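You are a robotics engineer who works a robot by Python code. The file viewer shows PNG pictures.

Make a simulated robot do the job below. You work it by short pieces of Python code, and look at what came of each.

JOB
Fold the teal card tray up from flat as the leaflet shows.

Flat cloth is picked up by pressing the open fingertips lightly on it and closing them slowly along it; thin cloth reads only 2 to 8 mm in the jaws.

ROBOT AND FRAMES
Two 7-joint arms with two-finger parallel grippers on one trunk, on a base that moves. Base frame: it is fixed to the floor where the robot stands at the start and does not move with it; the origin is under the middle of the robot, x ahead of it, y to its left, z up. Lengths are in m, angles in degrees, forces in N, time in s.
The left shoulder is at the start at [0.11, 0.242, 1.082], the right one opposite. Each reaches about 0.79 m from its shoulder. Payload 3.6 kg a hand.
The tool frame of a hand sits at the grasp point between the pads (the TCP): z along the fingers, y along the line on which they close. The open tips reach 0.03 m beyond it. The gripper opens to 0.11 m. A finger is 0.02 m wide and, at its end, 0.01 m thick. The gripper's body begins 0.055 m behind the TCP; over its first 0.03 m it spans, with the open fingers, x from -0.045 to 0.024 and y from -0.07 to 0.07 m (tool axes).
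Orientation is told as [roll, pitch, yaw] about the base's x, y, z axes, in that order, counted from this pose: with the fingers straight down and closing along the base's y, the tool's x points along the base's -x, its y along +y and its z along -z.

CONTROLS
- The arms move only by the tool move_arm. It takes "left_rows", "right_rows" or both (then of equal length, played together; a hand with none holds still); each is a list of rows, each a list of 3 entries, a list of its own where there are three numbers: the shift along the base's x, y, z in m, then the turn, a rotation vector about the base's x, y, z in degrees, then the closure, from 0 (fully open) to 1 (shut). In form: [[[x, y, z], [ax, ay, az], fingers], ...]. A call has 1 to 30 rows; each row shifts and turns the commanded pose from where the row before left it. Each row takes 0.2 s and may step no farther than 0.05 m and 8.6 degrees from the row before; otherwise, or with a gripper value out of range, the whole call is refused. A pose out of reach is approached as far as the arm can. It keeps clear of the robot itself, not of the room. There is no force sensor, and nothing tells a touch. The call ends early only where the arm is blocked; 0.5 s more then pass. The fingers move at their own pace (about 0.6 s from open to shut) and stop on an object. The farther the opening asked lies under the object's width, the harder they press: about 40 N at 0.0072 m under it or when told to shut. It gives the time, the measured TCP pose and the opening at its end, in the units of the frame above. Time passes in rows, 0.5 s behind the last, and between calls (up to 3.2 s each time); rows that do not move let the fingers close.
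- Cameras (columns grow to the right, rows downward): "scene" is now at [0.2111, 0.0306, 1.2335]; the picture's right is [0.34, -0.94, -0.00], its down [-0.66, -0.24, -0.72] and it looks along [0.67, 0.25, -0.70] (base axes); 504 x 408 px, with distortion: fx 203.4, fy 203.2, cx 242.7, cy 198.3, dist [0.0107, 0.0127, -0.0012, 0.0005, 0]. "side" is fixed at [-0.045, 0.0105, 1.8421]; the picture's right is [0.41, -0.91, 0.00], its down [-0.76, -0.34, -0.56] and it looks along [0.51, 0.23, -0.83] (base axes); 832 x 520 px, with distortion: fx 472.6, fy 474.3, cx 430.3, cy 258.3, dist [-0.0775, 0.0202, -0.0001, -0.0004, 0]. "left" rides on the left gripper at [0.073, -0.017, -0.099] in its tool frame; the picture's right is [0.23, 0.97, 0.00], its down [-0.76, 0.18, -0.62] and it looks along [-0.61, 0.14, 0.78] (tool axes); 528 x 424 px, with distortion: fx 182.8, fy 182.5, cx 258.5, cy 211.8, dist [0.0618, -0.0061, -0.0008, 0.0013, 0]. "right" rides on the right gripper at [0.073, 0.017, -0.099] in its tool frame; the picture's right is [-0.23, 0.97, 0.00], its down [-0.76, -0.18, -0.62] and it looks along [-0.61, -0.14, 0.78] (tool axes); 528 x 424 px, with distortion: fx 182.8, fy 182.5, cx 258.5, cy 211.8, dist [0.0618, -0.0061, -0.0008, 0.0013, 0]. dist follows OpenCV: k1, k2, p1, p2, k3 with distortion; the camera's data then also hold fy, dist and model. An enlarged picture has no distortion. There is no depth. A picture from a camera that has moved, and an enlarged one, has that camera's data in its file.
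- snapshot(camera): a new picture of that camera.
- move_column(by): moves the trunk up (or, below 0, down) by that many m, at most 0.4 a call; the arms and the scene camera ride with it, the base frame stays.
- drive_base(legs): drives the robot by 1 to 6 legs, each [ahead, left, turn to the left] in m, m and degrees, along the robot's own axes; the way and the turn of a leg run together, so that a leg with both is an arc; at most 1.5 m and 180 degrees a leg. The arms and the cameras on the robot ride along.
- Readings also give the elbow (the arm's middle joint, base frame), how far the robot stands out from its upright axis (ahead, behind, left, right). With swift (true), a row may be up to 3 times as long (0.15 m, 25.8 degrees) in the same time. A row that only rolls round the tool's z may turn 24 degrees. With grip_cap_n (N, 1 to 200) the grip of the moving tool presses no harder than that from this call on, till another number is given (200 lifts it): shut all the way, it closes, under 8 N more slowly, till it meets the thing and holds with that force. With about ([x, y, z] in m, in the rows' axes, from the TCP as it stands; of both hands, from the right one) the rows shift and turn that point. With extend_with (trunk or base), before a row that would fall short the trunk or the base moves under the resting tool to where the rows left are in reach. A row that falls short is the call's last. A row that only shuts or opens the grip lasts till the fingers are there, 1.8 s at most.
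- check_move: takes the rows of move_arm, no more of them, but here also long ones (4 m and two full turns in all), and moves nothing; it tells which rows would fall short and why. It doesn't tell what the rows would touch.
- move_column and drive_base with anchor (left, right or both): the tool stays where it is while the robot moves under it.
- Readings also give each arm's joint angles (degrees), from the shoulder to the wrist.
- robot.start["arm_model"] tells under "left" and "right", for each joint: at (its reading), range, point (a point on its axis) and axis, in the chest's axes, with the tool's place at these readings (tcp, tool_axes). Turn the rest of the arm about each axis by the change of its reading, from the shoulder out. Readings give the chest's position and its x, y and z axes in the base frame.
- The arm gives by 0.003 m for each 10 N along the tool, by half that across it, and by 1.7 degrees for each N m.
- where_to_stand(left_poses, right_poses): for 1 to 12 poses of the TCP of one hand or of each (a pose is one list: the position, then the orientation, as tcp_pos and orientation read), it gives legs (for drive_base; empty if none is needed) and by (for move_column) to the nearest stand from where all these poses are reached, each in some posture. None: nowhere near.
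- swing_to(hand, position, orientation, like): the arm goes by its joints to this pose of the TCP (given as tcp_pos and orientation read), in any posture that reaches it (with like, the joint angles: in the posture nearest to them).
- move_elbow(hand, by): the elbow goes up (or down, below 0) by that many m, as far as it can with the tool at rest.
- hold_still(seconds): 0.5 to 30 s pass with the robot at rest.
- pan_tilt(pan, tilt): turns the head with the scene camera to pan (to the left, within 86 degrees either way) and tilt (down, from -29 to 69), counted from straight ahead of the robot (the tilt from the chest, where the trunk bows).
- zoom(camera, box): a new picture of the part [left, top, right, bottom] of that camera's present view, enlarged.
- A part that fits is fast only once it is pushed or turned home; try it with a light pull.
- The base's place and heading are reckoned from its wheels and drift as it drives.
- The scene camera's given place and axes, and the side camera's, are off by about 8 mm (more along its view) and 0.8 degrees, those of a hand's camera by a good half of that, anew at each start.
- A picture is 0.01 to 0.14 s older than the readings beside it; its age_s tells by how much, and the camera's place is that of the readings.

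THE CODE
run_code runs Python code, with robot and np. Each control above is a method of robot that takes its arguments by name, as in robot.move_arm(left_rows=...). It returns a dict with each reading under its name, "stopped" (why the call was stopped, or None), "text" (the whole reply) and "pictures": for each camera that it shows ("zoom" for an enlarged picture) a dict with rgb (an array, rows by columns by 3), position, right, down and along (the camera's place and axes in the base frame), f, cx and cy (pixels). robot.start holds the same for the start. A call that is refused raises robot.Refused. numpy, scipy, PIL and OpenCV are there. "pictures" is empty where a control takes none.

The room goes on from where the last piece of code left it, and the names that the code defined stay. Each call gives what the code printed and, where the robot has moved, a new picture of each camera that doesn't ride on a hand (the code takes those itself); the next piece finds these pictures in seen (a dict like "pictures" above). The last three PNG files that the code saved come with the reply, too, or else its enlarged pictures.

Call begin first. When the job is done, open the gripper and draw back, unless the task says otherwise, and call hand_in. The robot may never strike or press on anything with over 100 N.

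Request:
begin()

```text
The code runs in /workdir/runs/start0.
t: 0.0
left_tcp_pos: [0.2974, 0.4246, 0.9849]
left_orientation: [0.0, 0.0, 0.0]
left_grip_width: 0.1098
left_joint angles: [41.1, 137.8, -33.0, 136.4, 144.2, -74.8, 34.4]
left_elbow: [0.0315, 0.4602, 1.2898]
right_tcp_pos: [0.5533, -0.3633, 1.0477]
right_orientation: [0.0, -0.1, 0.0]
right_grip_width: 0.1101
right_joint angles: [123.8, 54.6, -89.7, 84.2, -131.5, 136.2, 159.8]
right_elbow: [0.3055, -0.4793, 1.1508]
trunk travel left (down, up): [-0.2, 0.563]
robot x, y, heading: [-0.0008, 0.0004, -0.2]
stands out: [0.605, 0.27, 0.535, 0.543]
chest position: [0.0917, -0.0004, 1.0863]
chest axes: [[0.9678, 0.0, -0.2518], [0.0, 1.0, 0.0], [0.2518, 0.0, 0.9678]]
head pan, tilt: [20.0, 44.3]
at 0 s; pictures: scene, side
```

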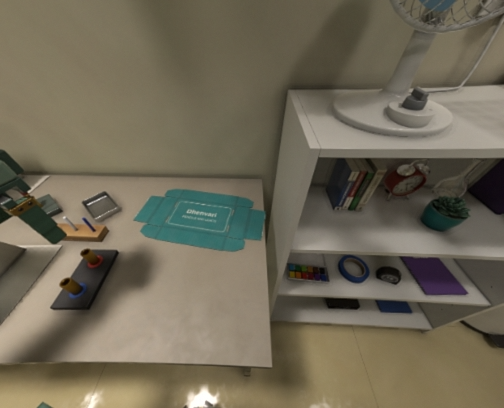

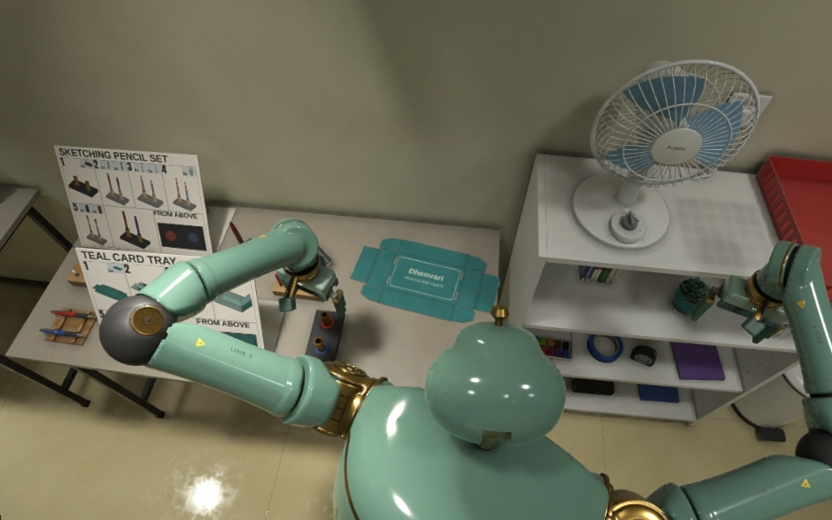

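```python
print(robot.start.keys())
print(robot.start['arm_model'])
r=robot.zoom(camera='side', box=[40,130,300,370])
from PIL import Image
Image.fromarray(r['pictures']['zoom']['rgb']).save('a.png')
r=robot.zoom(camera='side', box=[330,210,530,340])
Image.fromarray(r['pictures']['zoom']['rgb']).save('b.png')
r=robot.snapshot(camera='left')
Image.fromarray(r['pictures']['left']['rgb']).save('c.png')
print({k:v for k,v in r['pictures']['left'].items() if k!='rgb'})
```

```text
dict_keys(['stopped', 'text', 't', 'left_tcp_pos', 'left_orientation', 'left_grip_width', 'left_joint angles', 'left_elbow', 'right_tcp_pos', 'right_orientation', 'right_grip_width', 'right_joint angles', 'right_elbow', 'trunk travel left (down, up)', 'robot x, y, heading', 'stands out', 'chest position', 'chest axes', 'head pan, tilt', 'pictures', 'arm_model'])
{'left': {'at': [41.1, 137.78, -33.02, 136.39, 144.2, -74.76, 34.38], 'range': [[-66.0, 170.0], [-23.0, 147.0], [-147.0, 147.0], [2.0, 144.0], [-164.0, 164.0], [-164.0, 164.0], [-172.0, 172.0]], 'point': [[0.0194, 0.1737, 0.0002], [0.0194, 0.2417, 0.0002], [-0.0262, 0.3046, 0.0524], [-0.1072, 0.4631, 0.1822], [-0.0106, 0.466, 0.1796], [0.1763, 0.4252, 0.1378], [0.1902, 0.4252, 0.0845]], 'axis': [[0.0, -1.0, 0.0], [0.7532, 0.0, 0.6578], [0.4872, -0.672, -0.5578], [-0.0397, 0.621, -0.7828], [-0.9545, 0.2082, 0.2136], [-0.5992, -0.7148, 0.3606], [-0.2521, -0.0002, 0.9677]], 'slides': [False, False, False, False, False, False, False], 'tcp': [0.2242, 0.4252, -0.0461], 'tool_axes': [[-0.9677, -0.0001, -0.2521], [-0.0002, 1.0, 0.0001], [0.2521, 0.0002, -0.9677]]}, 'right': {'at': [123.77, 54.61, -89.7, 84.18, -131.47, 136.21, 159.85], 'range': [[-66.0, 170.0], [-23.0, 147.0], [-147.0, 147.0], [2.0, 144.0], [-164.0, 164.0], [-164.0, 164.0], [-172.0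, 172.0]], 'point': [[0.0194, -0.1737, 0.0002], [0.0194, -0.2417, 0.0002], [0.0644, -0.318, 0.0303], [0.1892, -0.4792, 0.114], [0.2675, -0.4591, 0.167], [0.4085, -0.3624, 0.2626], [0.4223, -0.3624, 0.2094]], 'axis': [[0.0, -1.0, 0.0], [0.5564, 0.0, -0.8309], [0.4812, -0.8152, 0.3222], [-0.5599, -0.003, 0.8286], [0.7198, 0.4935, 0.4882], [0.4148, 0.8129, -0.4088], [0.2518, 0.0001, -0.9678]], 'slides': [False, False, False, False, False, False, False], 'tcp': [0.4563, -0.3624, 0.0788], 'tool_axes': [[-0.9678, 0.0002, -0.2518], [0.0001, 1.0, 0.0002], [0.2518, 0.0001, -0.9678]]}}
{'position': array([0.2256, 0.4102, 1.0836]), 'right': array([-2.272e-01,  9.738e-01,  4.000e-04]), 'down': array([0.7621, 0.1776, 0.6227]), 'along': array([ 0.6064,  0.1418, -0.7824]), 'f': 182.8, 'cx': 258.5, 'cy': 211.8, 'fy': 182.5, 'dist': array([ 0.0618, -0.0061, -0.0008,  0.0013,  0.    ]), 'model': 'radial', 'age_s': 0.02}
at 0 s; pictures: a.png, b.png, c.png
```

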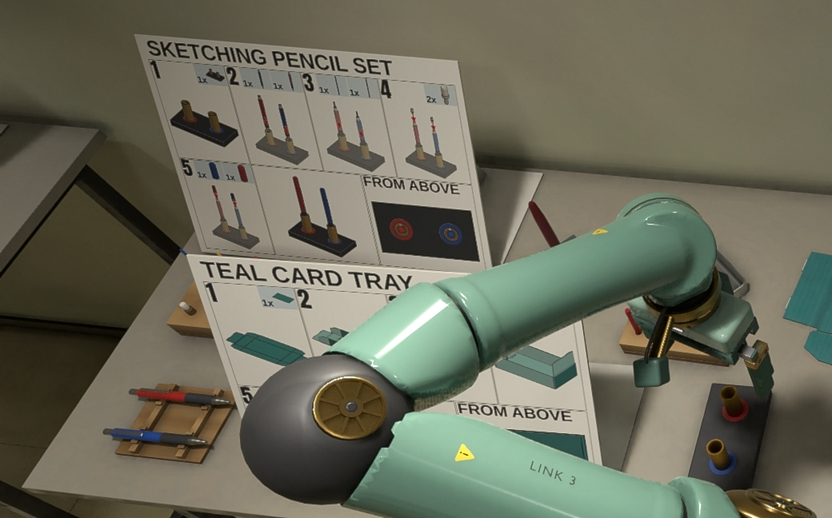

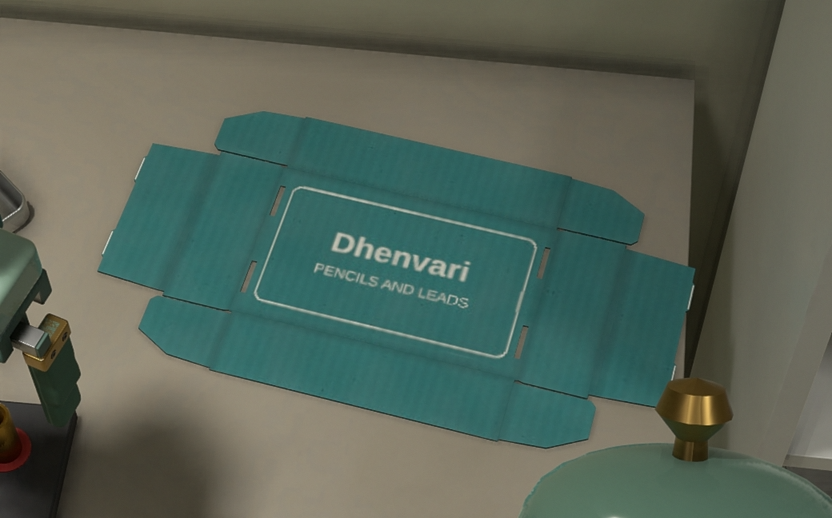

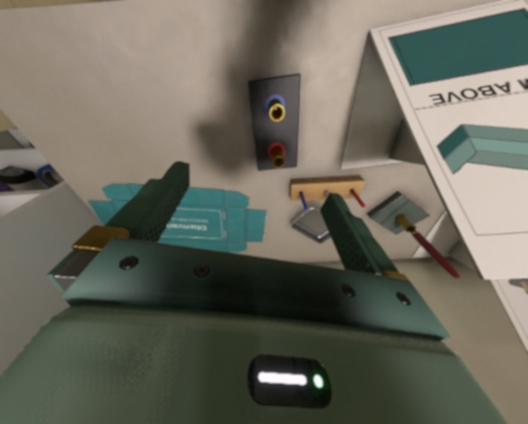

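```python
r=robot.pan_tilt(pan=60, tilt=40)
print(r['text'])
```

```text
t: 1.5
left_tcp_pos: [0.2974, 0.4246, 0.9849]
left_orientation: [0.0, 0.0, 0.0]
left_grip_width: 0.1098
left_joint angles: [41.1, 137.8, -33.0, 136.4, 144.2, -74.8, 34.4]
left_elbow: [0.0315, 0.4602, 1.2898]
right_tcp_pos: [0.5533, -0.3633, 1.0477]
right_orientation: [0.0, -0.1, 0.0]
right_grip_width: 0.1101
right_joint angles: [123.8, 54.6, -89.7, 84.2, -131.5, 136.2, 159.8]
right_elbow: [0.3055, -0.4793, 1.1508]
trunk travel left (down, up): [-0.2, 0.563]
robot x, y, heading: [-0.0008, 0.0004, -0.2]
stands out: [0.605, 0.27, 0.535, 0.543]
chest position: [0.0917, -0.0004, 1.0863]
chest axes: [[0.9678, 0.0, -0.2518], [0.0, 1.0, 0.0], [0.2518, 0.0, 0.9678]]
head pan, tilt: [60.0, 39.9]
at 1 s; pictures: scene, side
```

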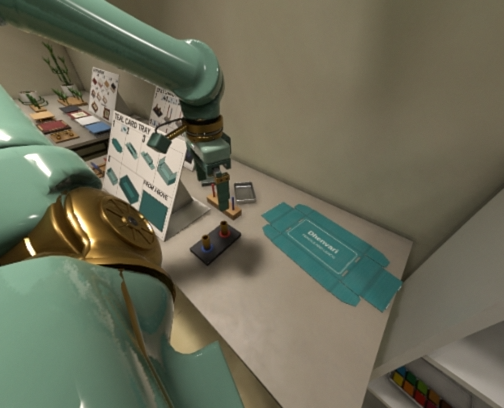

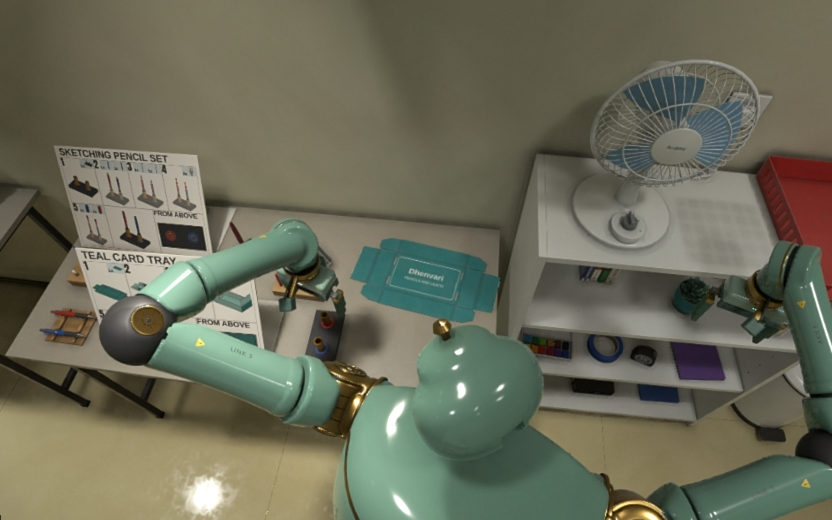

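```python
from PIL import Image
import cv2
def save(r,name,cam=None):
    p=r['pictures']
    cam=cam or list(p.keys())[0]
    Image.fromarray(p[cam]['rgb']).save(name)
rows=[[[0.02,-0.04,0.012],[0,0,0],0]]*6
r=robot.move_arm(left_rows=rows)
print(r['text'])
r=robot.zoom(camera='side', box=[60,235,280,373]); save(r,'a.png')
r=robot.zoom(camera='scene', box=[85,100,205,250]); save(r,'b.png')
```

```text
t: 3.1
left_tcp_pos: [0.4179, 0.1861, 1.0566]
left_orientation: [0.2, 0.1, 0.1]
left_grip_width: 0.1098
left_joint angles: [-12.4, 143.5, 47.2, 119.2, 159.8, -88.2, 82.9]
left_elbow: [0.248, 0.4087, 1.3102]
right_tcp_pos: [0.5532, -0.3629, 1.0475]
right_orientation: [0.0, -0.1, 0.0]
right_grip_width: 0.1101
right_joint angles: [123.7, 54.6, -89.7, 84.2, -131.5, 136.2, 160.0]
right_elbow: [0.3056, -0.4809, 1.1527]
left joints allow a turn about the tool's z of: [300.0, -90.0]
trunk travel left (down, up): [-0.2, 0.563]
robot x, y, heading: [-0.0008, 0.0004, -0.2]
stands out: [0.605, 0.27, 0.485, 0.543]
chest position: [0.0914, -0.0004, 1.0867]
chest axes: [[0.9679, 0.0001, -0.2513], [-0.0001, 1.0, 0.0], [0.2513, 0.0, 0.9679]]
head pan, tilt: [60.0, 39.9]
at 3 s; pictures: scene, side, a.png, b.png
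```

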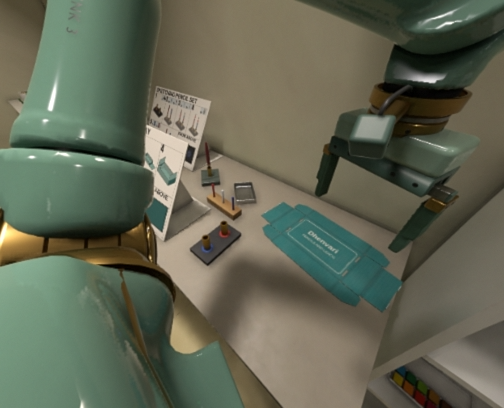

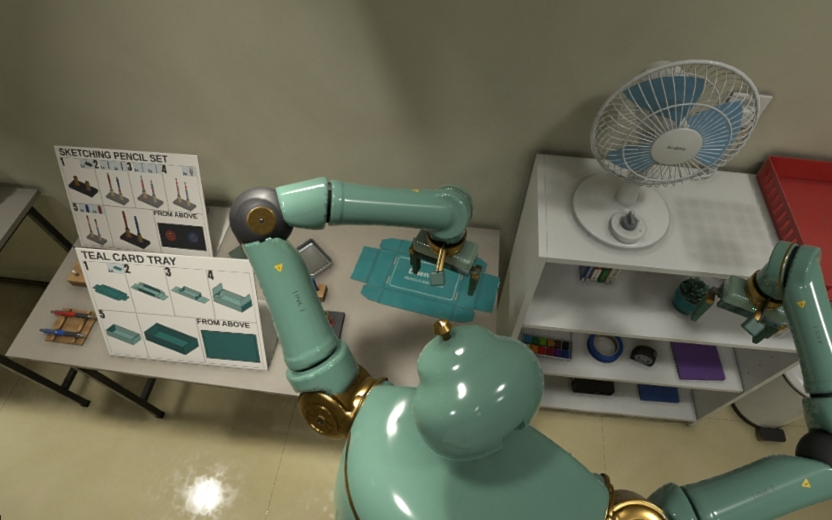

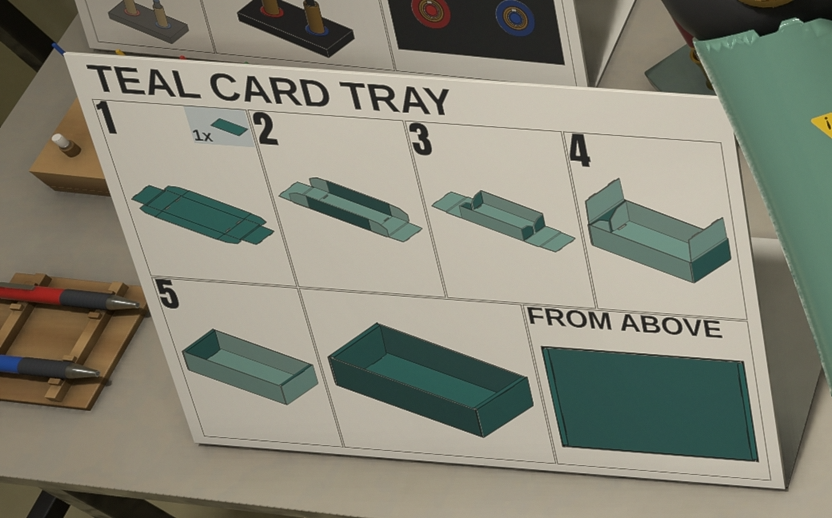

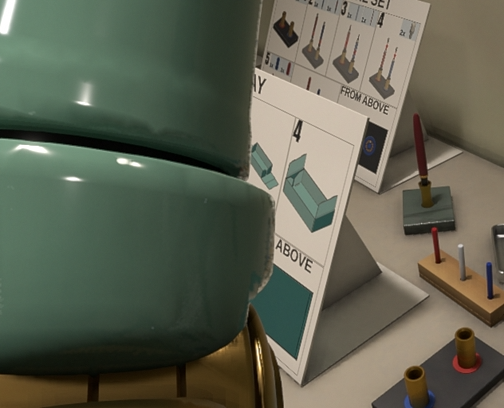

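```python
r=robot.zoom(camera='side', box=[85,262,185,320]); save(r,'a.png')
r=robot.zoom(camera='side', box=[165,262,265,320]); save(r,'b.png')
r=robot.zoom(camera='side', box=[95,305,215,370]); save(r,'c.png')
```

```text
at 3 s; pictures: a.png, b.png, c.png
```

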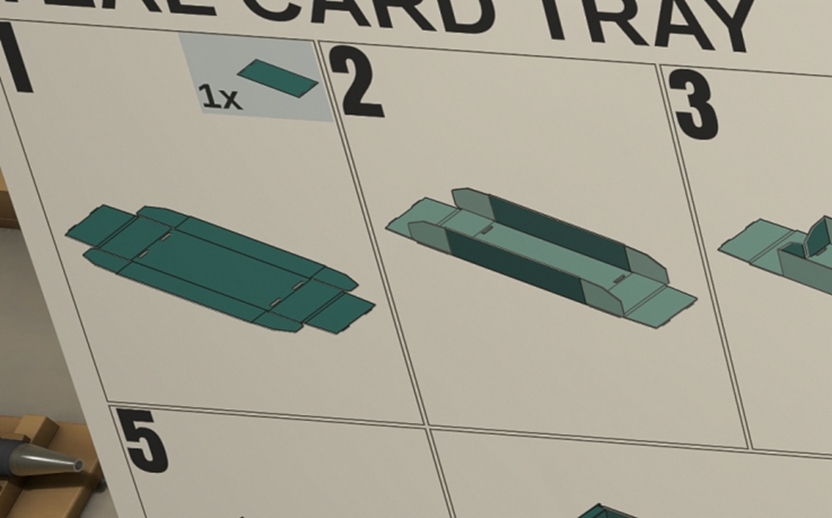

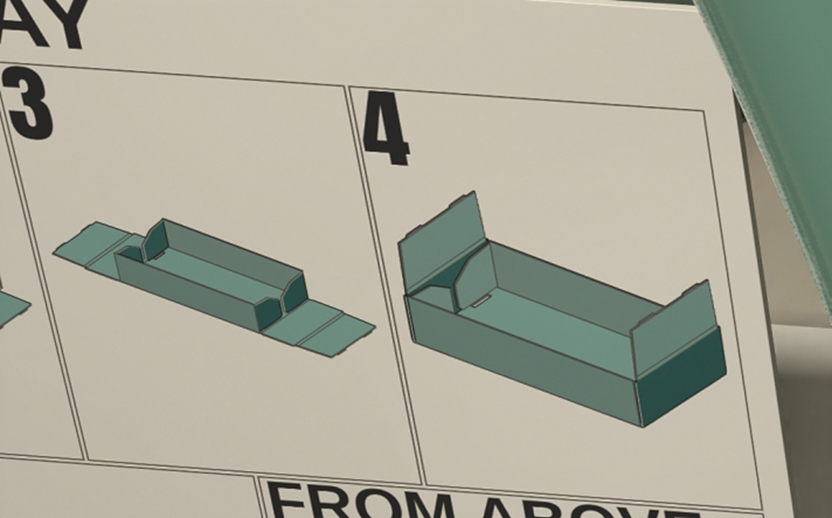

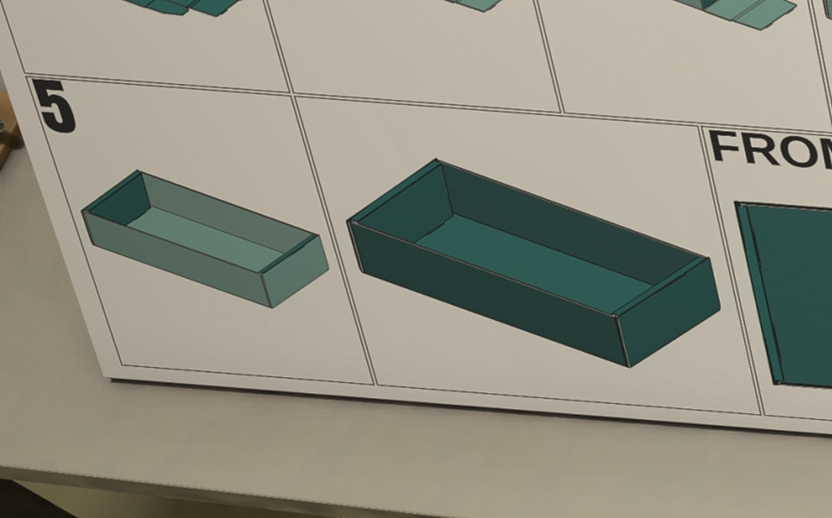

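```python
from scipy.spatial.transform import Rotation as Rot
def K_of(p):
    return np.array([[p['f'],0,p['cx']],[0,p.get('fy',p['f']),p['cy']],[0,0,1.]])
def dist_of(p):
    d=p.get('dist',None)
    return np.zeros(5) if d is None else np.array(d,float)
def ray(p,uv):
    uv=np.array(uv,float).reshape(-1,1,2)
    n=cv2.undistortPoints(uv,K_of(p),dist_of(p)).reshape(-1,2)
    d=n[:,:1]*np.array(p['right'])+n[:,1:2]*np.array(p['down'])+np.array(p['along'])
    return d/np.linalg.norm(d,axis=1,keepdims=True)
def onz(p,uv,z):
    d=ray(p,uv); o=np.array(p['position'])
    t=(z-o[2])/d[:,2]
    return o+d*t[:,None]
def proj(p,P):
    P=np.array(P,float).reshape(-1,3)-np.array(p['position'])
    c=np.stack([P@np.array(p['right']),P@np.array(p['down']),P@np.array(p['along'])],1)
    uv,_=cv2.projectPoints(c,np.zeros(3),np.zeros(3),K_of(p),dist_of(p))
    return uv.reshape(-1,2)
def tri(obs):
    A=np.zeros((3,3));b=np.zeros(3)
    for p,uv in obs:
        d=ray(p,uv)[0];o=np.array(p['position'])
        M=np.eye(3)-np.outer(d,d);A+=M;b+=M@o
    X=np.linalg.solve(A,b)
    res=[np.linalg.norm(np.cross(ray(p,uv)[0],X-np.array(p['position']))) for p,uv in obs]
    return X,res
def Z(cam,box,name=None):
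    r=robot.zoom(camera=cam,box=box); p=r['pictures']['zoom']
    if name: Image.fromarray(p['rgb']).save(name)
    return p
def S(cam,name=None):
    r=robot.snapshot(camera=cam); p=r['pictures'][cam]
    if name: Image.fromarray(p['rgb']).save(name)
    return p
np.set_printoptions(precision=4,suppress=True,linewidth=150)
r=robot.pan_tilt(pan=25,tilt=48)
pl=S('left','c.png')
print({k:v for k,v in pl.items() if k!='rgb'})
ps=Z('side',[330,210,530,340],'a.png')
print({k:v for k,v in ps.items() if k!='rgb'})
```

```text
{'position': array([0.3459, 0.169 , 1.1541]), 'right': array([-0.2262,  0.9741,  0.0011]), 'down': array([0.7624, 0.1764, 0.6227]), 'along': array([ 0.6064,  0.1417, -0.7825]), 'f': 182.8, 'cx': 258.5, 'cy': 211.8, 'fy': 182.5, 'dist': array([ 0.0618, -0.0061, -0.0008,  0.0013,  0.    ]), 'model': 'radial', 'age_s': 0.037}
{'position': array([-0.045 ,  0.0105,  1.8421]), 'right': array([ 0.414 , -0.9103,  0.    ]), 'down': array([-0.7572, -0.3444, -0.555 ]), 'along': array([ 0.5052,  0.2298, -0.8318]), 'f': 1881.8, 'cx': 417.1, 'cy': 192.3, 'age_s': 0.077}
at 4 s; pictures: scene, side, c.png, a.png
```

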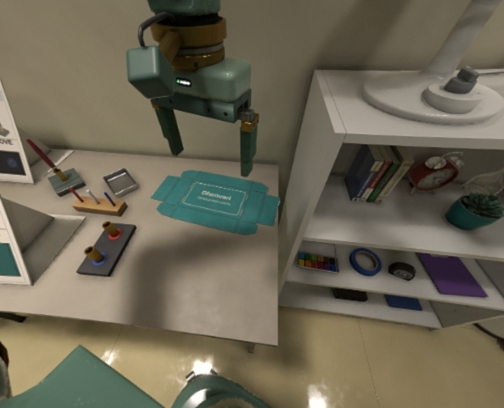

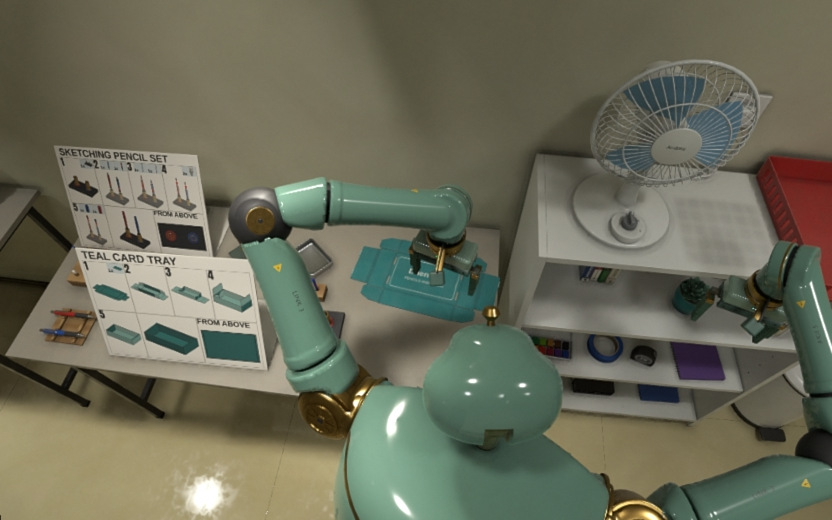

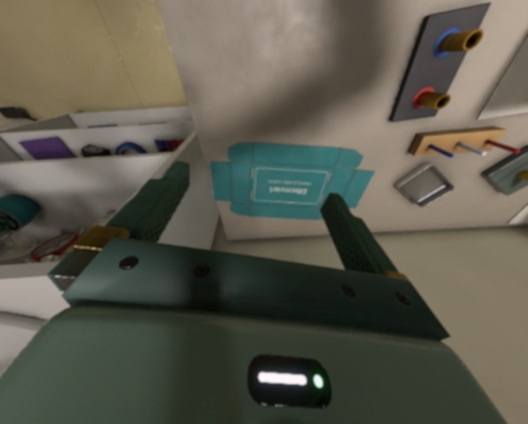

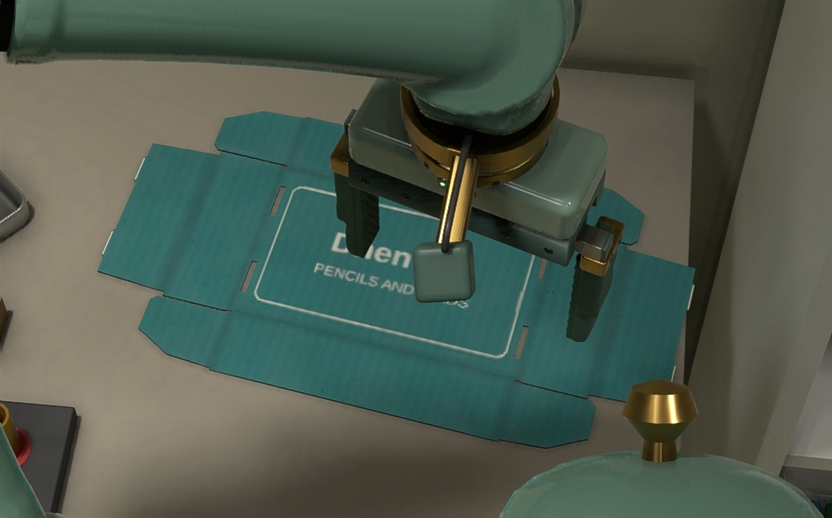

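```python
plz=Z('left',[200,110,385,258],'a.png')
psc=Z('scene',[145,145,290,262],'b.png')
for p in (plz,psc): print(p['rgb'].shape,{k:v for k,v in p.items() if k!='rgb'})
```

```text
(425, 528, 3) {'position': array([0.3459, 0.169 , 1.1541]), 'right': array([-0.2262,  0.9741,  0.0011]), 'down': array([0.7624, 0.1764, 0.6227]), 'along': array([ 0.6064,  0.1417, -0.7825]), 'f': 532.7, 'cx': 169.7, 'cy': 290.7, 'age_s': 0.037}
(408, 504, 3) {'position': array([0.2049, 0.0361, 1.2281]), 'right': array([ 0.4219, -0.9066, -0.0003]), 'down': array([-0.6749, -0.3139, -0.6678]), 'along': array([ 0.6053,  0.282 , -0.7443]), 'f': 708.0, 'cx': 339.4, 'cy': 185.6, 'age_s': 0.046}
at 4 s; pictures: a.png, b.png
```

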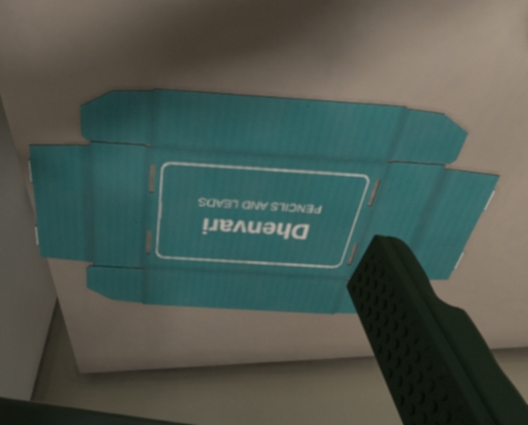

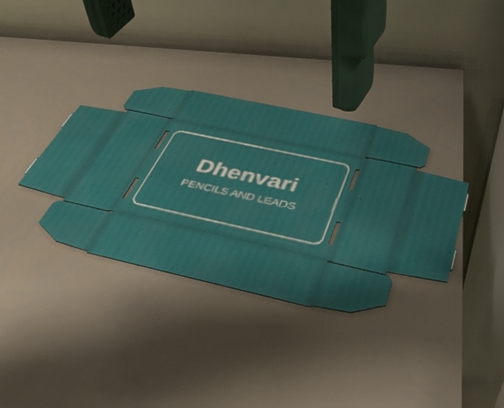

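```python
pts={'Lnear':[(ps,(98,271)),(psc,(19,184)),(plz,(499,175))],
'Lfar':[(ps,(153,143)),(psc,(80,105)),(plz,(449,279))],
'Rfar':[(ps,(694,268)),(psc,(468,183)),(plz,(42,258))],
'Rnear':[(psc,(449,282)),(plz,(30,144))],
'tabfarR':[(ps,(694,79)),(psc,(463,68)),(plz,(79,373))]}
for k,o in pts.items():
    X,res=tri(o);print(k,X,np.array(res))
for z in (0.70,0.72,0.74):
    print(z)
    for k,o in pts.items():
        print(k,[onz(p,uv,z)[0][:2] for p,uv in o])
```

```text
Lnear [0.4784 0.4886 0.7399] [0.0032 0.0024 0.0036]
Lfar [0.5835 0.5014 0.7479] [0.0029 0.0013 0.0031]
Rfar [0.648  0.1157 0.7454] [0.0044 0.0031 0.0037]
Rnear [0.5505 0.0958 0.7278] [0.001 0.001]
tabfarR [0.7867 0.1685 0.759 ] [0.0015 0.0037 0.0026]
0.7
Lnear [array([0.4938, 0.5044]), array([0.5006, 0.5289]), array([0.4949, 0.5184])]
Lfar [array([0.6075, 0.5228]), array([0.6219, 0.5498]), array([0.6148, 0.5392])]
Rfar [array([0.6713, 0.1201]), array([0.6921, 0.1204]), array([0.6854, 0.1122])]
Rnear [array([0.5708, 0.0986]), array([0.5628, 0.0918])]
tabfarR [array([0.8301, 0.1773]), array([0.8644, 0.1827]), array([0.8504, 0.171 ])]
0.72
Lnear [array([0.4843, 0.4958]), array([0.4894, 0.5102]), array([0.4884, 0.503 ])]
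Lfar [array([0.5961, 0.5138]), array([0.6061, 0.5303]), array([0.6029, 0.5229])]
Rfar [array([0.6587, 0.1182]), array([0.6736, 0.1172]), array([0.6705, 0.1147])]
Rnear [array([0.5569, 0.0963]), array([0.5532, 0.0952])]
tabfarR [array([0.8147, 0.1744]), array([0.8394, 0.1772]), array([0.8282, 0.171 ])]
0.74
Lnear [array([0.4749, 0.4871]), array([0.4782, 0.4916]), array([0.4818, 0.4876])]
Lfar [array([0.5847, 0.5048]), array([0.5903, 0.5109]), array([0.5911, 0.5066])]
Rfar [array([0.6462, 0.1163]), array([0.6552, 0.114 ]), array([0.6555, 0.1172])]
Rnear [array([0.5431, 0.0939]), array([0.5437, 0.0986])]
tabfarR [array([0.7994, 0.1714]), array([0.8145, 0.1716]), array([0.806 , 0.1709])]
at 4 s; pictures: none, as the robot has not moved
```

```python
def rect(p,z,c,yaw,w,h,res=0.0005,grid=0.02,name=None,lab=0.04):
    # image right = u dir ; image up = v dir ; yaw = heading of v (deg) ; u = v rotated -90
    a=np.radians(yaw); v=np.array([np.cos(a),np.sin(a),0]); u=np.array([np.sin(a),-np.cos(a),0])
    W=int(w/res);H=int(h/res)
    uu,vv=np.meshgrid((np.arange(W)-W/2)*res,-(np.arange(H)-H/2)*res)
    P=np.array([c[0],c[1],z])+uu[...,None]*u+vv[...,None]*v
    Q=P-np.array(p['position'])
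    zc=Q@np.array(p['along']); x=(Q@np.array(p['right']))/zc; y=(Q@np.array(p['down']))/zc
    k1,k2,p1,p2,k3=dist_of(p); r2=x*x+y*y; f=1+k1*r2+k2*r2**2+k3*r2**3
    xd=x*f+2*p1*x*y+p2*(r2+2*x*x); yd=y*f+p1*(r2+2*y*y)+2*p2*x*y
    K=K_of(p); mx=K[0,0]*xd+K[0,2]; my=K[1,1]*yd+K[1,2]
    mx[zc<=0]=-1
    im=cv2.remap(np.ascontiguousarray(p['rgb']),mx.astype(np.float32),my.astype(np.float32),cv2.INTER_CUBIC)
    if grid:
        ov=im.copy()
        for k in range(-60,61):
            X=int(round(W/2+k*grid/res));Y=int(round(H/2-k*grid/res))
            col=(255,255,0) if k==0 else (255,255,255)
            cv2.line(ov,(X,0),(X,H),col,1);cv2.line(ov,(0,Y),(W,Y),col,1)
        im=cv2.addWeighted(ov,0.25,im,0.75,0)
        for k in range(-60,61):
            X=int(round(W/2+k*lab/res));Y=int(round(H/2-k*lab/res))
            cv2.putText(im,str(int(round(k*lab*1000))),(X-10,12),0,0.38,(255,255,0),1)
            cv2.putText(im,str(int(round(k*lab*1000))),(0,Y+4),0,0.38,(255,255,0),1)
    if name: Image.fromarray(im).save(name)
    return im
_=rect(psc,0.743,(0.567,0.302),10,0.46,0.28,name='a.png')
_=rect(plz,0.743,(0.567,0.302),10,0.46,0.28,name='b.png')
_=rect(robot.start['pictures']['side'],0.743,(0.5,0.3),0,1.4,1.0,res=0.0015,grid=0.1,lab=0.1,name='c.png')
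```

```text
at 4 s; pictures: a.png, b.png, c.png
```

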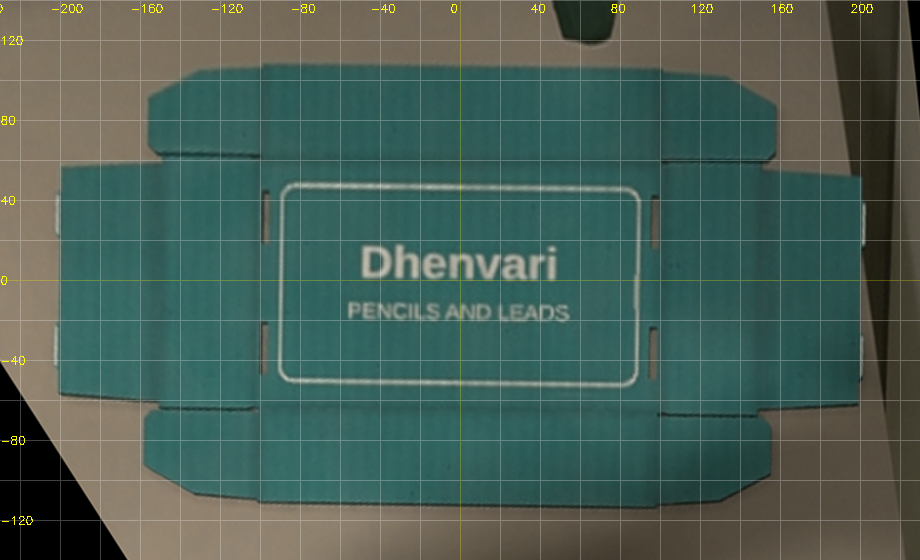

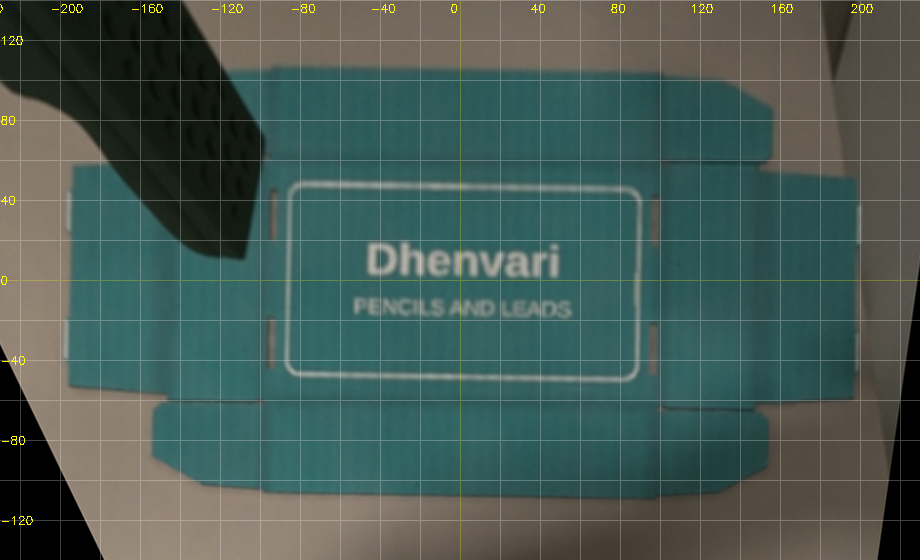

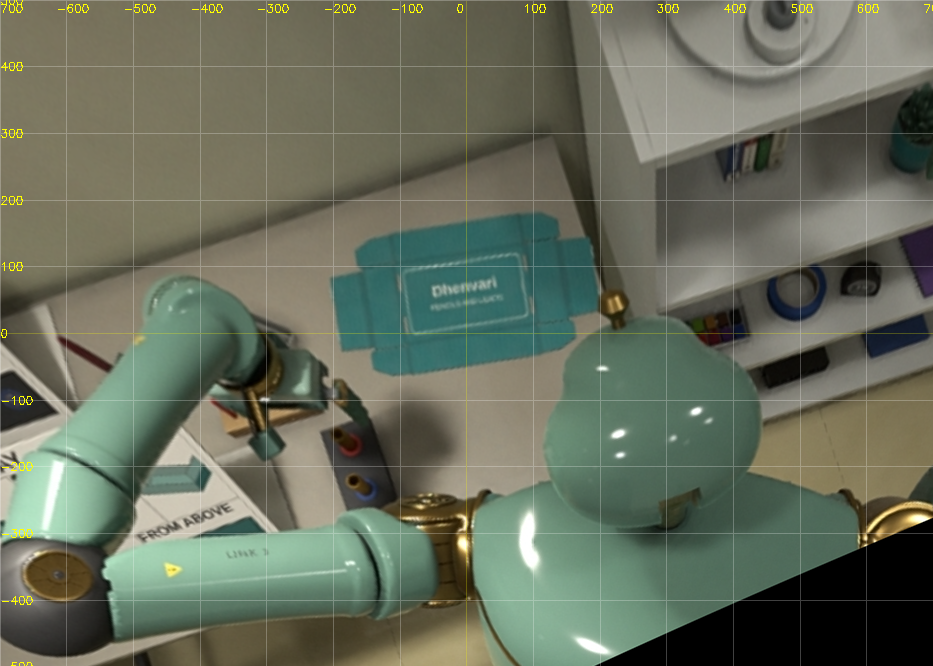

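```python
s0=robot.start['pictures']['scene']; d0=robot.start['pictures']['side']
print('front right',onz(s0,(271,367),0.742),'front',onz(s0,(0,362),0.742),'far right',onz(s0,(263,179),0.742),'far',onz(s0,(60,175),0.742))
print('side: front left',onz(d0,(5,356),0.742),onz(d0,(190,381),0.742),'far',onz(d0,(499,229),0.742),onz(d0,(240,207),0.742))
print('shelf FL top',tri([(d0,(539,257)),(s0,(308,148))]))
print('shelf BL top',tri([(d0,(537,154)),(s0,(289,90))]))
print('holder',onz(s0,[(52,309),(89,309),(119,251),(84,250)],0.745))
print('wood',onz(s0,[(103,241),(108,230),(60,240)],0.745))
print('tin',onz(s0,[(121,209),(98,222),(104,192)],0.745))
_=rect(seen['scene'] if 'scene' in seen else s0,0.742,(0.45,0.3),18,1.2,0.9,res=0.0013,grid=0.05,lab=0.1,name='a.png')
_=rect(s0,0.742,(0.45,0.3),18,1.2,0.9,res=0.0013,grid=0.05,lab=0.1,name='b.png')
```

```text
front right [[ 0.2797 -0.0001  0.742 ]] front [[0.1265 0.4736 0.742 ]] far right [[0.8095 0.1662 0.742 ]] far [[0.5625 0.9067 0.742 ]]
side: front left [[-0.1072  1.1894  0.742 ]] [[0.055  0.6989 0.742 ]] far [[0.7998 0.174  0.742 ]] [[0.5533 0.9219 0.742 ]]
shelf FL top (array([0.5222, 0.0307, 1.0611]), [np.float64(0.0010011153408386031), np.float64(0.0010011153408386057)])
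shelf BL top (array([0.8007, 0.1179, 1.0611]), [np.float64(0.0016350577366749859), np.float64(0.0016350577366749405)])
holder [[0.2152 0.4726 0.745 ]
 [0.2401 0.3985 0.745 ]
 [0.3742 0.4461 0.745 ]
 [0.3454 0.5361 0.745 ]]
wood [[0.3844 0.5118 0.745 ]
 [0.4187 0.5288 0.745 ]
 [0.3475 0.6253 0.745 ]]
tin [[0.4983 0.5559 0.745 ]
 [0.432  0.5807 0.745 ]
 [0.5427 0.6717 0.745 ]]
at 4 s; pictures: a.png, b.png
```

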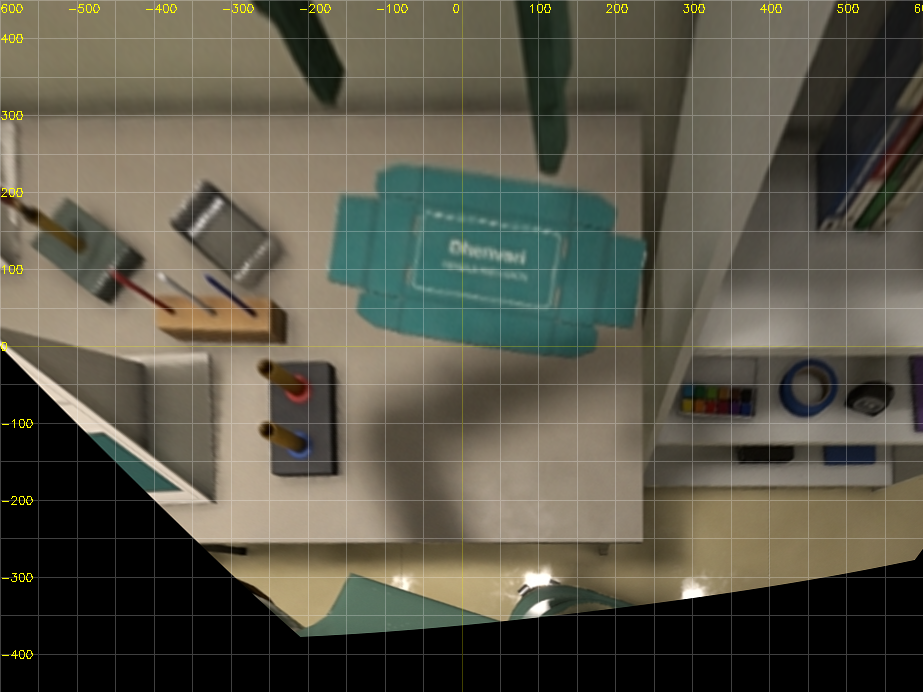

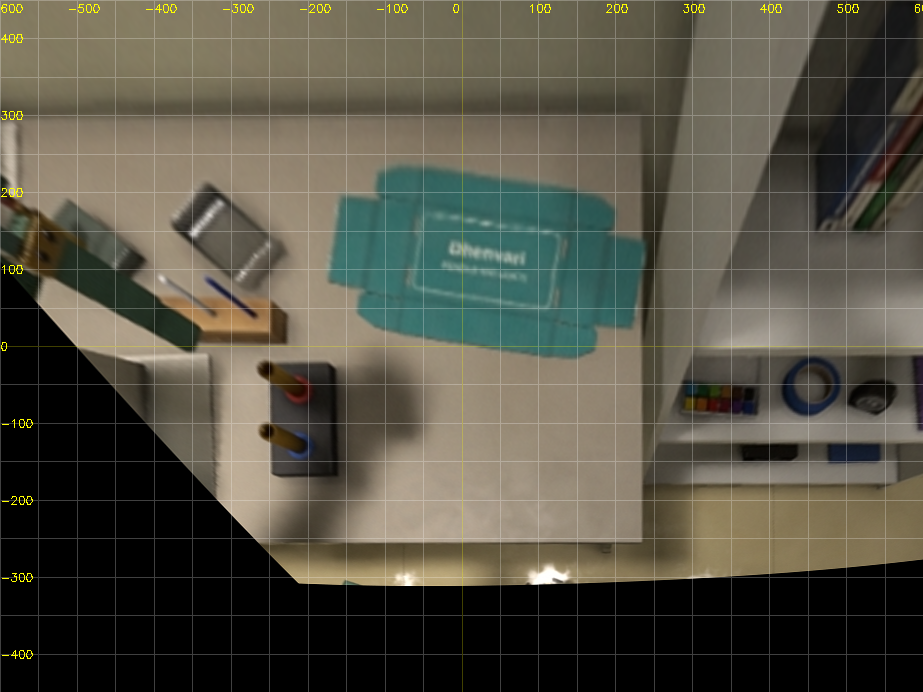

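```python
R0=np.diag([-1.,1,-1])
def ori2R(o): return Rot.from_euler('xyz',o,degrees=True).as_matrix()@R0
def R2ori(R): return Rot.from_matrix(R@R0).as_euler('xyz',degrees=True)
last={}
def upd(r):
    last.update({k:v for k,v in r.items() if k not in('pictures',)})
    return r
def brief(r):
    print('t',r['t'],'stopped',r['stopped'])
    for h in('left','right'):
        print(h,r[h+'_tcp_pos'],r[h+'_orientation'],r[h+'_grip_width'],r[h+'_joint angles'],'elbow',r[h+'_elbow'])
r=upd(robot.move_arm(right_rows=[[[-0.03,0.012,0.0],[0,0,0],0]]*7))
brief(r)
r=upd(robot.drive_base(legs=[[-0.075,0.04,0],[0,0,18]]))
print(r['text'])
r=upd(robot.pan_tilt(pan=0,tilt=55))
```

```text
t 6.1 stopped None
left [0.4192, 0.1847, 1.0555] [0.1, 0.1, 0.0] 0.1098 [-12.1, 143.4, 47.3, 119.3, 159.8, -88.1, 82.9] elbow [0.2444, 0.4101, 1.3069]
right [0.3893, -0.2961, 1.0471] [0.0, -0.1, -0.1] 0.1101 [103.1, 65.1, -53.9, 126.4, -141.2, 162.6, 173.7] elbow [0.2629, -0.5157, 1.0932]
t: 8.3
left_tcp_pos: [0.2637, 0.3482, 1.057]
left_orientation: [0.0, 0.0, 18.5]
left_grip_width: 0.1098
left_joint angles: [-12.1, 143.4, 47.3, 119.3, 159.8, -88.1, 82.9]
left_elbow: [0.0299, 0.5081, 1.3081]
right_tcp_pos: [0.3879, -0.119, 1.0477]
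right_orientation: [0.0, 0.1, 18.5]
right_grip_width: 0.1101
right_joint angles: [103.0, 65.0, -53.8, 126.4, -141.3, 162.7, 173.6]
right_elbow: [0.337, -0.3629, 1.095]
trunk travel left (down, up): [-0.199, 0.564]
robot x, y, heading: [-0.0735, 0.0385, 18.5]
stands out: [0.473, 0.328, 0.485, 0.588]
chest position: [0.0124, 0.0685, 1.0851]
chest axes: [[0.9176, 0.3068, -0.2527], [-0.317, 0.9484, 0.0005], [0.2398, 0.0797, 0.9675]]
head pan, tilt: [24.9, 48.1]
at 10 s; pictures: scene, side
```

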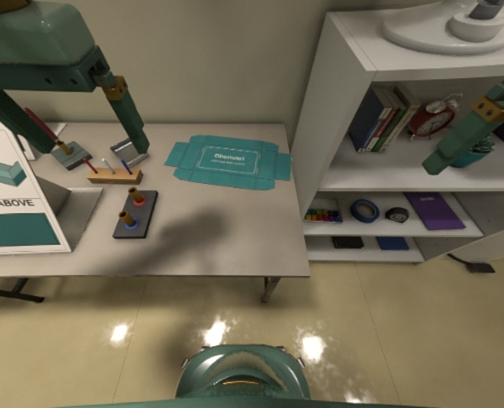

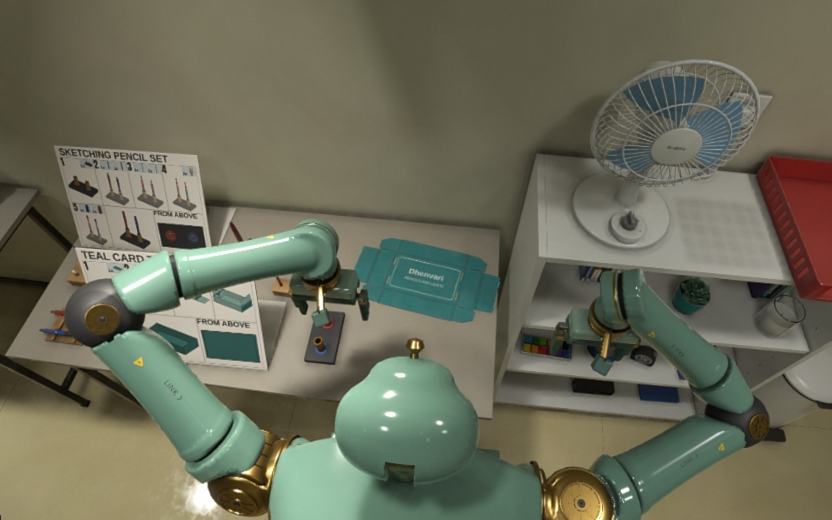

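```python
AM=robot.start['arm_model']
def fk(hand,q,chest=None):
    m=AM[hand]; R=np.eye(3); t=np.zeros(3); pts=[]
    for i in range(7):
        a=np.array(m['axis'][i]);a=a/np.linalg.norm(a);p=np.array(m['point'][i])
        pts.append(R@p+t)
        Ri=Rot.from_rotvec(a*np.radians(q[i]-m['at'][i])).as_matrix()
        t=t+R@(p-Ri@p); R=R@Ri
    tcp=R@np.array(m['tcp'])+t; Rt=R@np.array(m['tool_axes']).T
    cp=np.array(last['chest position']); ca=np.array(last['chest axes']).T
    return ca@tcp+cp, ca@Rt, np.array([ca@p+cp for p in pts])
for h in('left','right'):
    p,R,pts=fk(h,last[h+'_joint angles']); print(p,R2ori(R),pts[3],last[h+'_tcp_pos'],last[h+'_elbow'])
    print(pts)
print(last['text'])
TH=np.radians(18.0); O=np.array([0.2797,0.0,0.742])
RT=Rot.from_euler('z',TH).as_matrix()
def t2b(p): return O+RT@np.array(p,float)
def b2t(p): return (np.array(p,float)-O)@RT
def rectT(p,c,w,h,z=0,res=0.0005,name=None,grid=0.02,lab=0.04):
    cb=t2b([c[0],c[1],z]); return rect(p,cb[2],cb[:2],np.degrees(TH),w,h,res=res,name=name,grid=grid,lab=lab)
_=rectT(seen['scene'],(0.3,0.2),1.0,0.8,res=0.0012,grid=0.05,lab=0.1,name='a.png')
_=rectT(seen['side'],(0.3,0.2),1.0,0.8,res=0.0012,grid=0.05,lab=0.1,name='b.png')
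```

```text
[0.2632 0.3477 1.0568] [ 0.0307 -0.0033 18.5013] [0.0294 0.5073 1.3067] [0.264, 0.3484, 1.0568] [0.0288, 0.5072, 1.3095]
[[-0.0248  0.2396  1.0804]
 [-0.0462  0.3042  1.0804]
 [-0.0318  0.3678  1.1475]
 [ 0.0294  0.5073  1.3067]
 [ 0.1161  0.465   1.3008]
 [ 0.2632  0.3476  1.2469]
 [ 0.2632  0.3476  1.1918]]
[ 0.387  -0.1182  1.0469] [ 0.0408  0.0073 18.3688] [ 0.3385 -0.3648  1.093 ] [0.3876, -0.119, 1.0477] [0.337, -0.3629, 1.095]
[[ 0.0851 -0.0899  1.0804]
 [ 0.1066 -0.1545  1.0804]
 [ 0.1708 -0.2224  1.0792]
 [ 0.3385 -0.3648  1.093 ]
 [ 0.3721 -0.2909  1.1455]
 [ 0.3871 -0.1182  1.2368]
 [ 0.387  -0.1182  1.1819]]
t: 9.6
left_tcp_pos: [0.264, 0.3484, 1.0568]
left_orientation: [-0.1, 0.0, 18.4]
left_grip_width: 0.1098
left_joint angles: [-12.1, 143.4, 47.3, 119.3, 159.8, -88.1, 82.9]
left_elbow: [0.0288, 0.5072, 1.3095]
right_tcp_pos: [0.3876, -0.119, 1.0477]
right_orientation: [0.0, 0.1, 18.5]
right_grip_width: 0.1101
right_joint angles: [102.9, 65.0, -53.7, 126.4, -141.3, 162.7, 173.6]
right_elbow: [0.337, -0.3629, 1.095]
trunk travel left (down, up): [-0.199, 0.564]
robot x, y, heading: [-0.0736, 0.0386, 18.4]
stands out: [0.473, 0.328, 0.486, 0.588]
chest position: [0.0123, 0.0689, 1.0851]
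chest axes: [[0.9179, 0.3059, -0.2528], [-0.3161, 0.9487, 0.0001], [0.2399, 0.0799, 0.9675]]
head pan, tilt: [0.1, 55.1]
at 10 s; pictures: a.png, b.png
```

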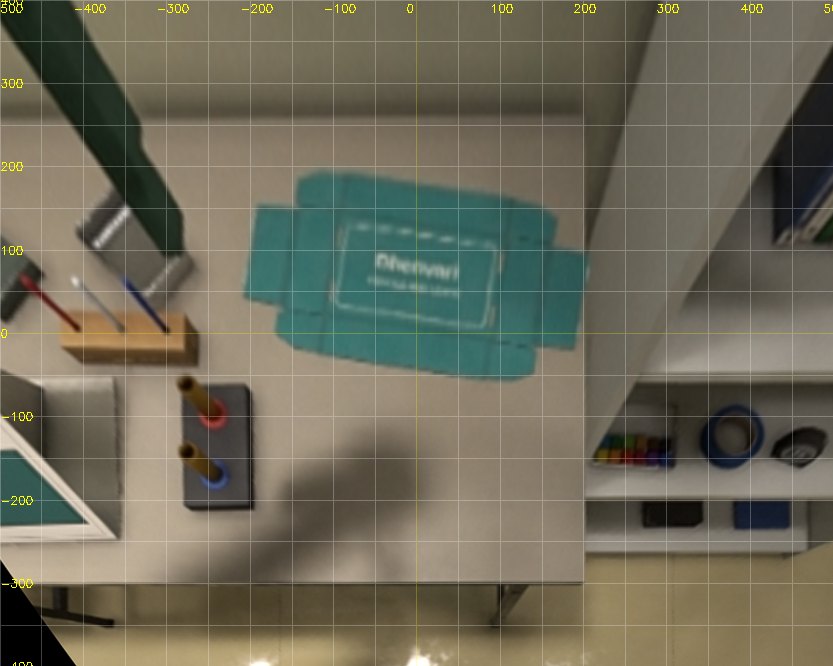

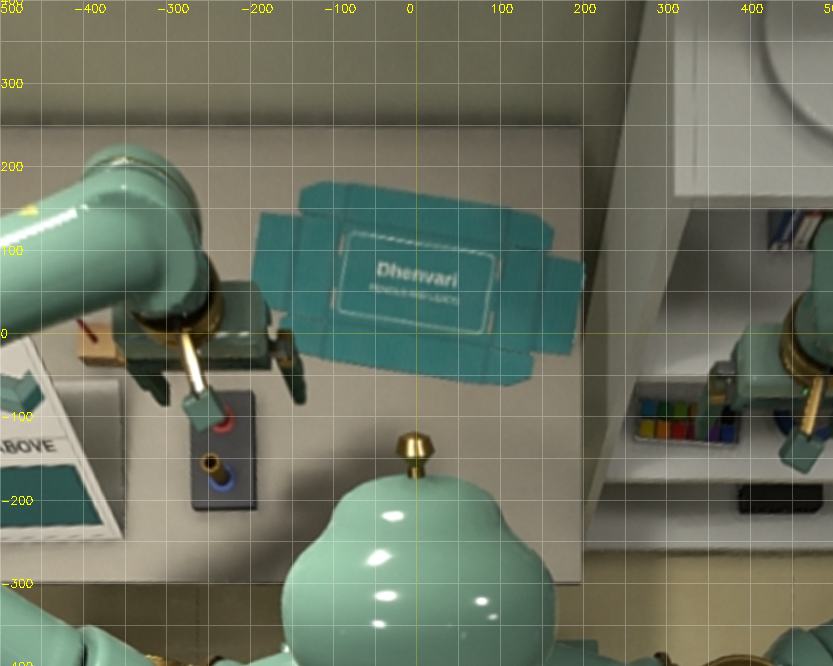

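```python
import time
cmd={}
def sync(h,grip=None):
    cmd[h]=[b2t(last[h+'_tcp_pos']),RT.T@ori2R(last[h+'_orientation']),cmd[h][2] if (grip is None and h in cmd) else (grip or 0)]
sync('left',0);sync('right',0)
def meas(h): return b2t(last[h+'_tcp_pos']),RT.T@ori2R(last[h+'_orientation'])
def interp(start,wps,step,ang):
    # wps: list of (pos,R,grip[,n]) in table frame -> list of poses
    out=[];p,R,g=start
    for w in wps:
        p2=p if w[0] is None else np.array(w[0],float); R2=R if w[1] is None else w[1]; g2=g if w[2] is None else w[2]
        rv=Rot.from_matrix(R2@R.T).as_rotvec()
        n=max(1,int(np.ceil(max(np.linalg.norm(p2-p)/step,np.degrees(np.linalg.norm(rv))/ang)-1e-9)))
        if len(w)>3: n=max(n,w[3])
        for i in range(1,n+1):
            out.append((p+(p2-p)*i/n,Rot.from_rotvec(rv*i/n).as_matrix()@R,g+(g2-g)*i/n))
        p,R,g=p2,R2,g2
    return out
def torows(start,poses):
    rows=[];p,R,g=start
    for p2,R2,g2 in poses:
        rows.append([[float(x) for x in RT@(p2-p)],[float(x) for x in np.degrees(RT@Rot.from_matrix(R2@R.T).as_rotvec())],float(np.clip(g2,0,1))])
        p,R=p2,R2
    return rows
def status(hs=('left','right')):
    for h in hs:
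        p,R=meas(h); c=cmd[h]
        print(h,'meas',np.round(p*1000,1),np.round(R2ori(R),1),'err',np.round((p-c[0])*1000,1),'rot',np.round(np.degrees(Rot.from_matrix(R@c[1].T).as_rotvec()),1),'w',last[h+'_grip_width'],'q',last[h+'_joint angles'])
def go(left=None,right=None,step=0.03,ang=7,quiet=False,**kw):
    P={}
    if left: P['left']=interp(cmd['left'],left,step,ang)
    if right: P['right']=interp(cmd['right'],right,step,ang)
    n=max(len(v) for v in P.values())
    for h in P: P[h]+= [P[h][-1]]*(n-len(P[h]))
    i=0;ok=True
    while i<n:
        j=min(n,i+30)
        args={h+'_rows':torows(cmd[h],P[h][i:j]) for h in P}
        r=upd(robot.move_arm(**args,**kw))
        for h in P: cmd[h]=list(P[h][j-1])
        extra=[l for l in r['text'].split('\n') if not any(l.startswith(k) for k in('t:','left_','right_','trunk travel','robot x','stands out','chest ','head pan','left joints allow','right joints allow'))]
        if r['stopped'] or extra:
            print('STOPPED',r['stopped'],extra)
            if r['stopped'] or any('short' in e for e in extra):
                ok=False;status(list(P))
                for h in P: sync(h)
                break
        i=j
    if not quiet: status(list(P))
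    return ok
def chk(left=None,right=None):
    args={}
    for h,w in(('left',left),('right',right)):
        if w: args[h+'_rows']=torows(cmd[h],interp(cmd[h],w,10,170))
    r=robot.check_move(**args); print(r['text'])
def O3(r=0,p=0,y=0): return ori2R([r,p,y])
status()
chk(left=[((0.15,0.22,0.20),O3(0,0,0),0),((0.22,0.22,0.06),O3(0,-20,0),0),((0.33,0.2,0.03),O3(0,-20,0),0)])
```

```text
left meas [ 92.7 336.2 314.8] [-0.1  0.   0.4] err [0. 0. 0.] rot [0. 0. 0.] w 0.1098 q [-12.1, 143.4, 47.3, 119.3, 159.8, -88.1, 82.9]
right meas [  65.8 -146.5  305.7] [0.  0.1 0.5] err [0. 0. 0.] rot [0. 0. 0.] w 0.1101 q [102.9, 65.0, -53.7, 126.4, -141.3, 162.7, 173.6]
left hand would fall short: row 1, 2, 3 (row 1: joint 2 at its end (1 is at the shoulder); short by 0.061 m and 0.0 degrees; another posture of the arm reaches the last pose; with extend_with the robot looks for a place from which the rows are in reach)
at 10 s; pictures: scene, side
```

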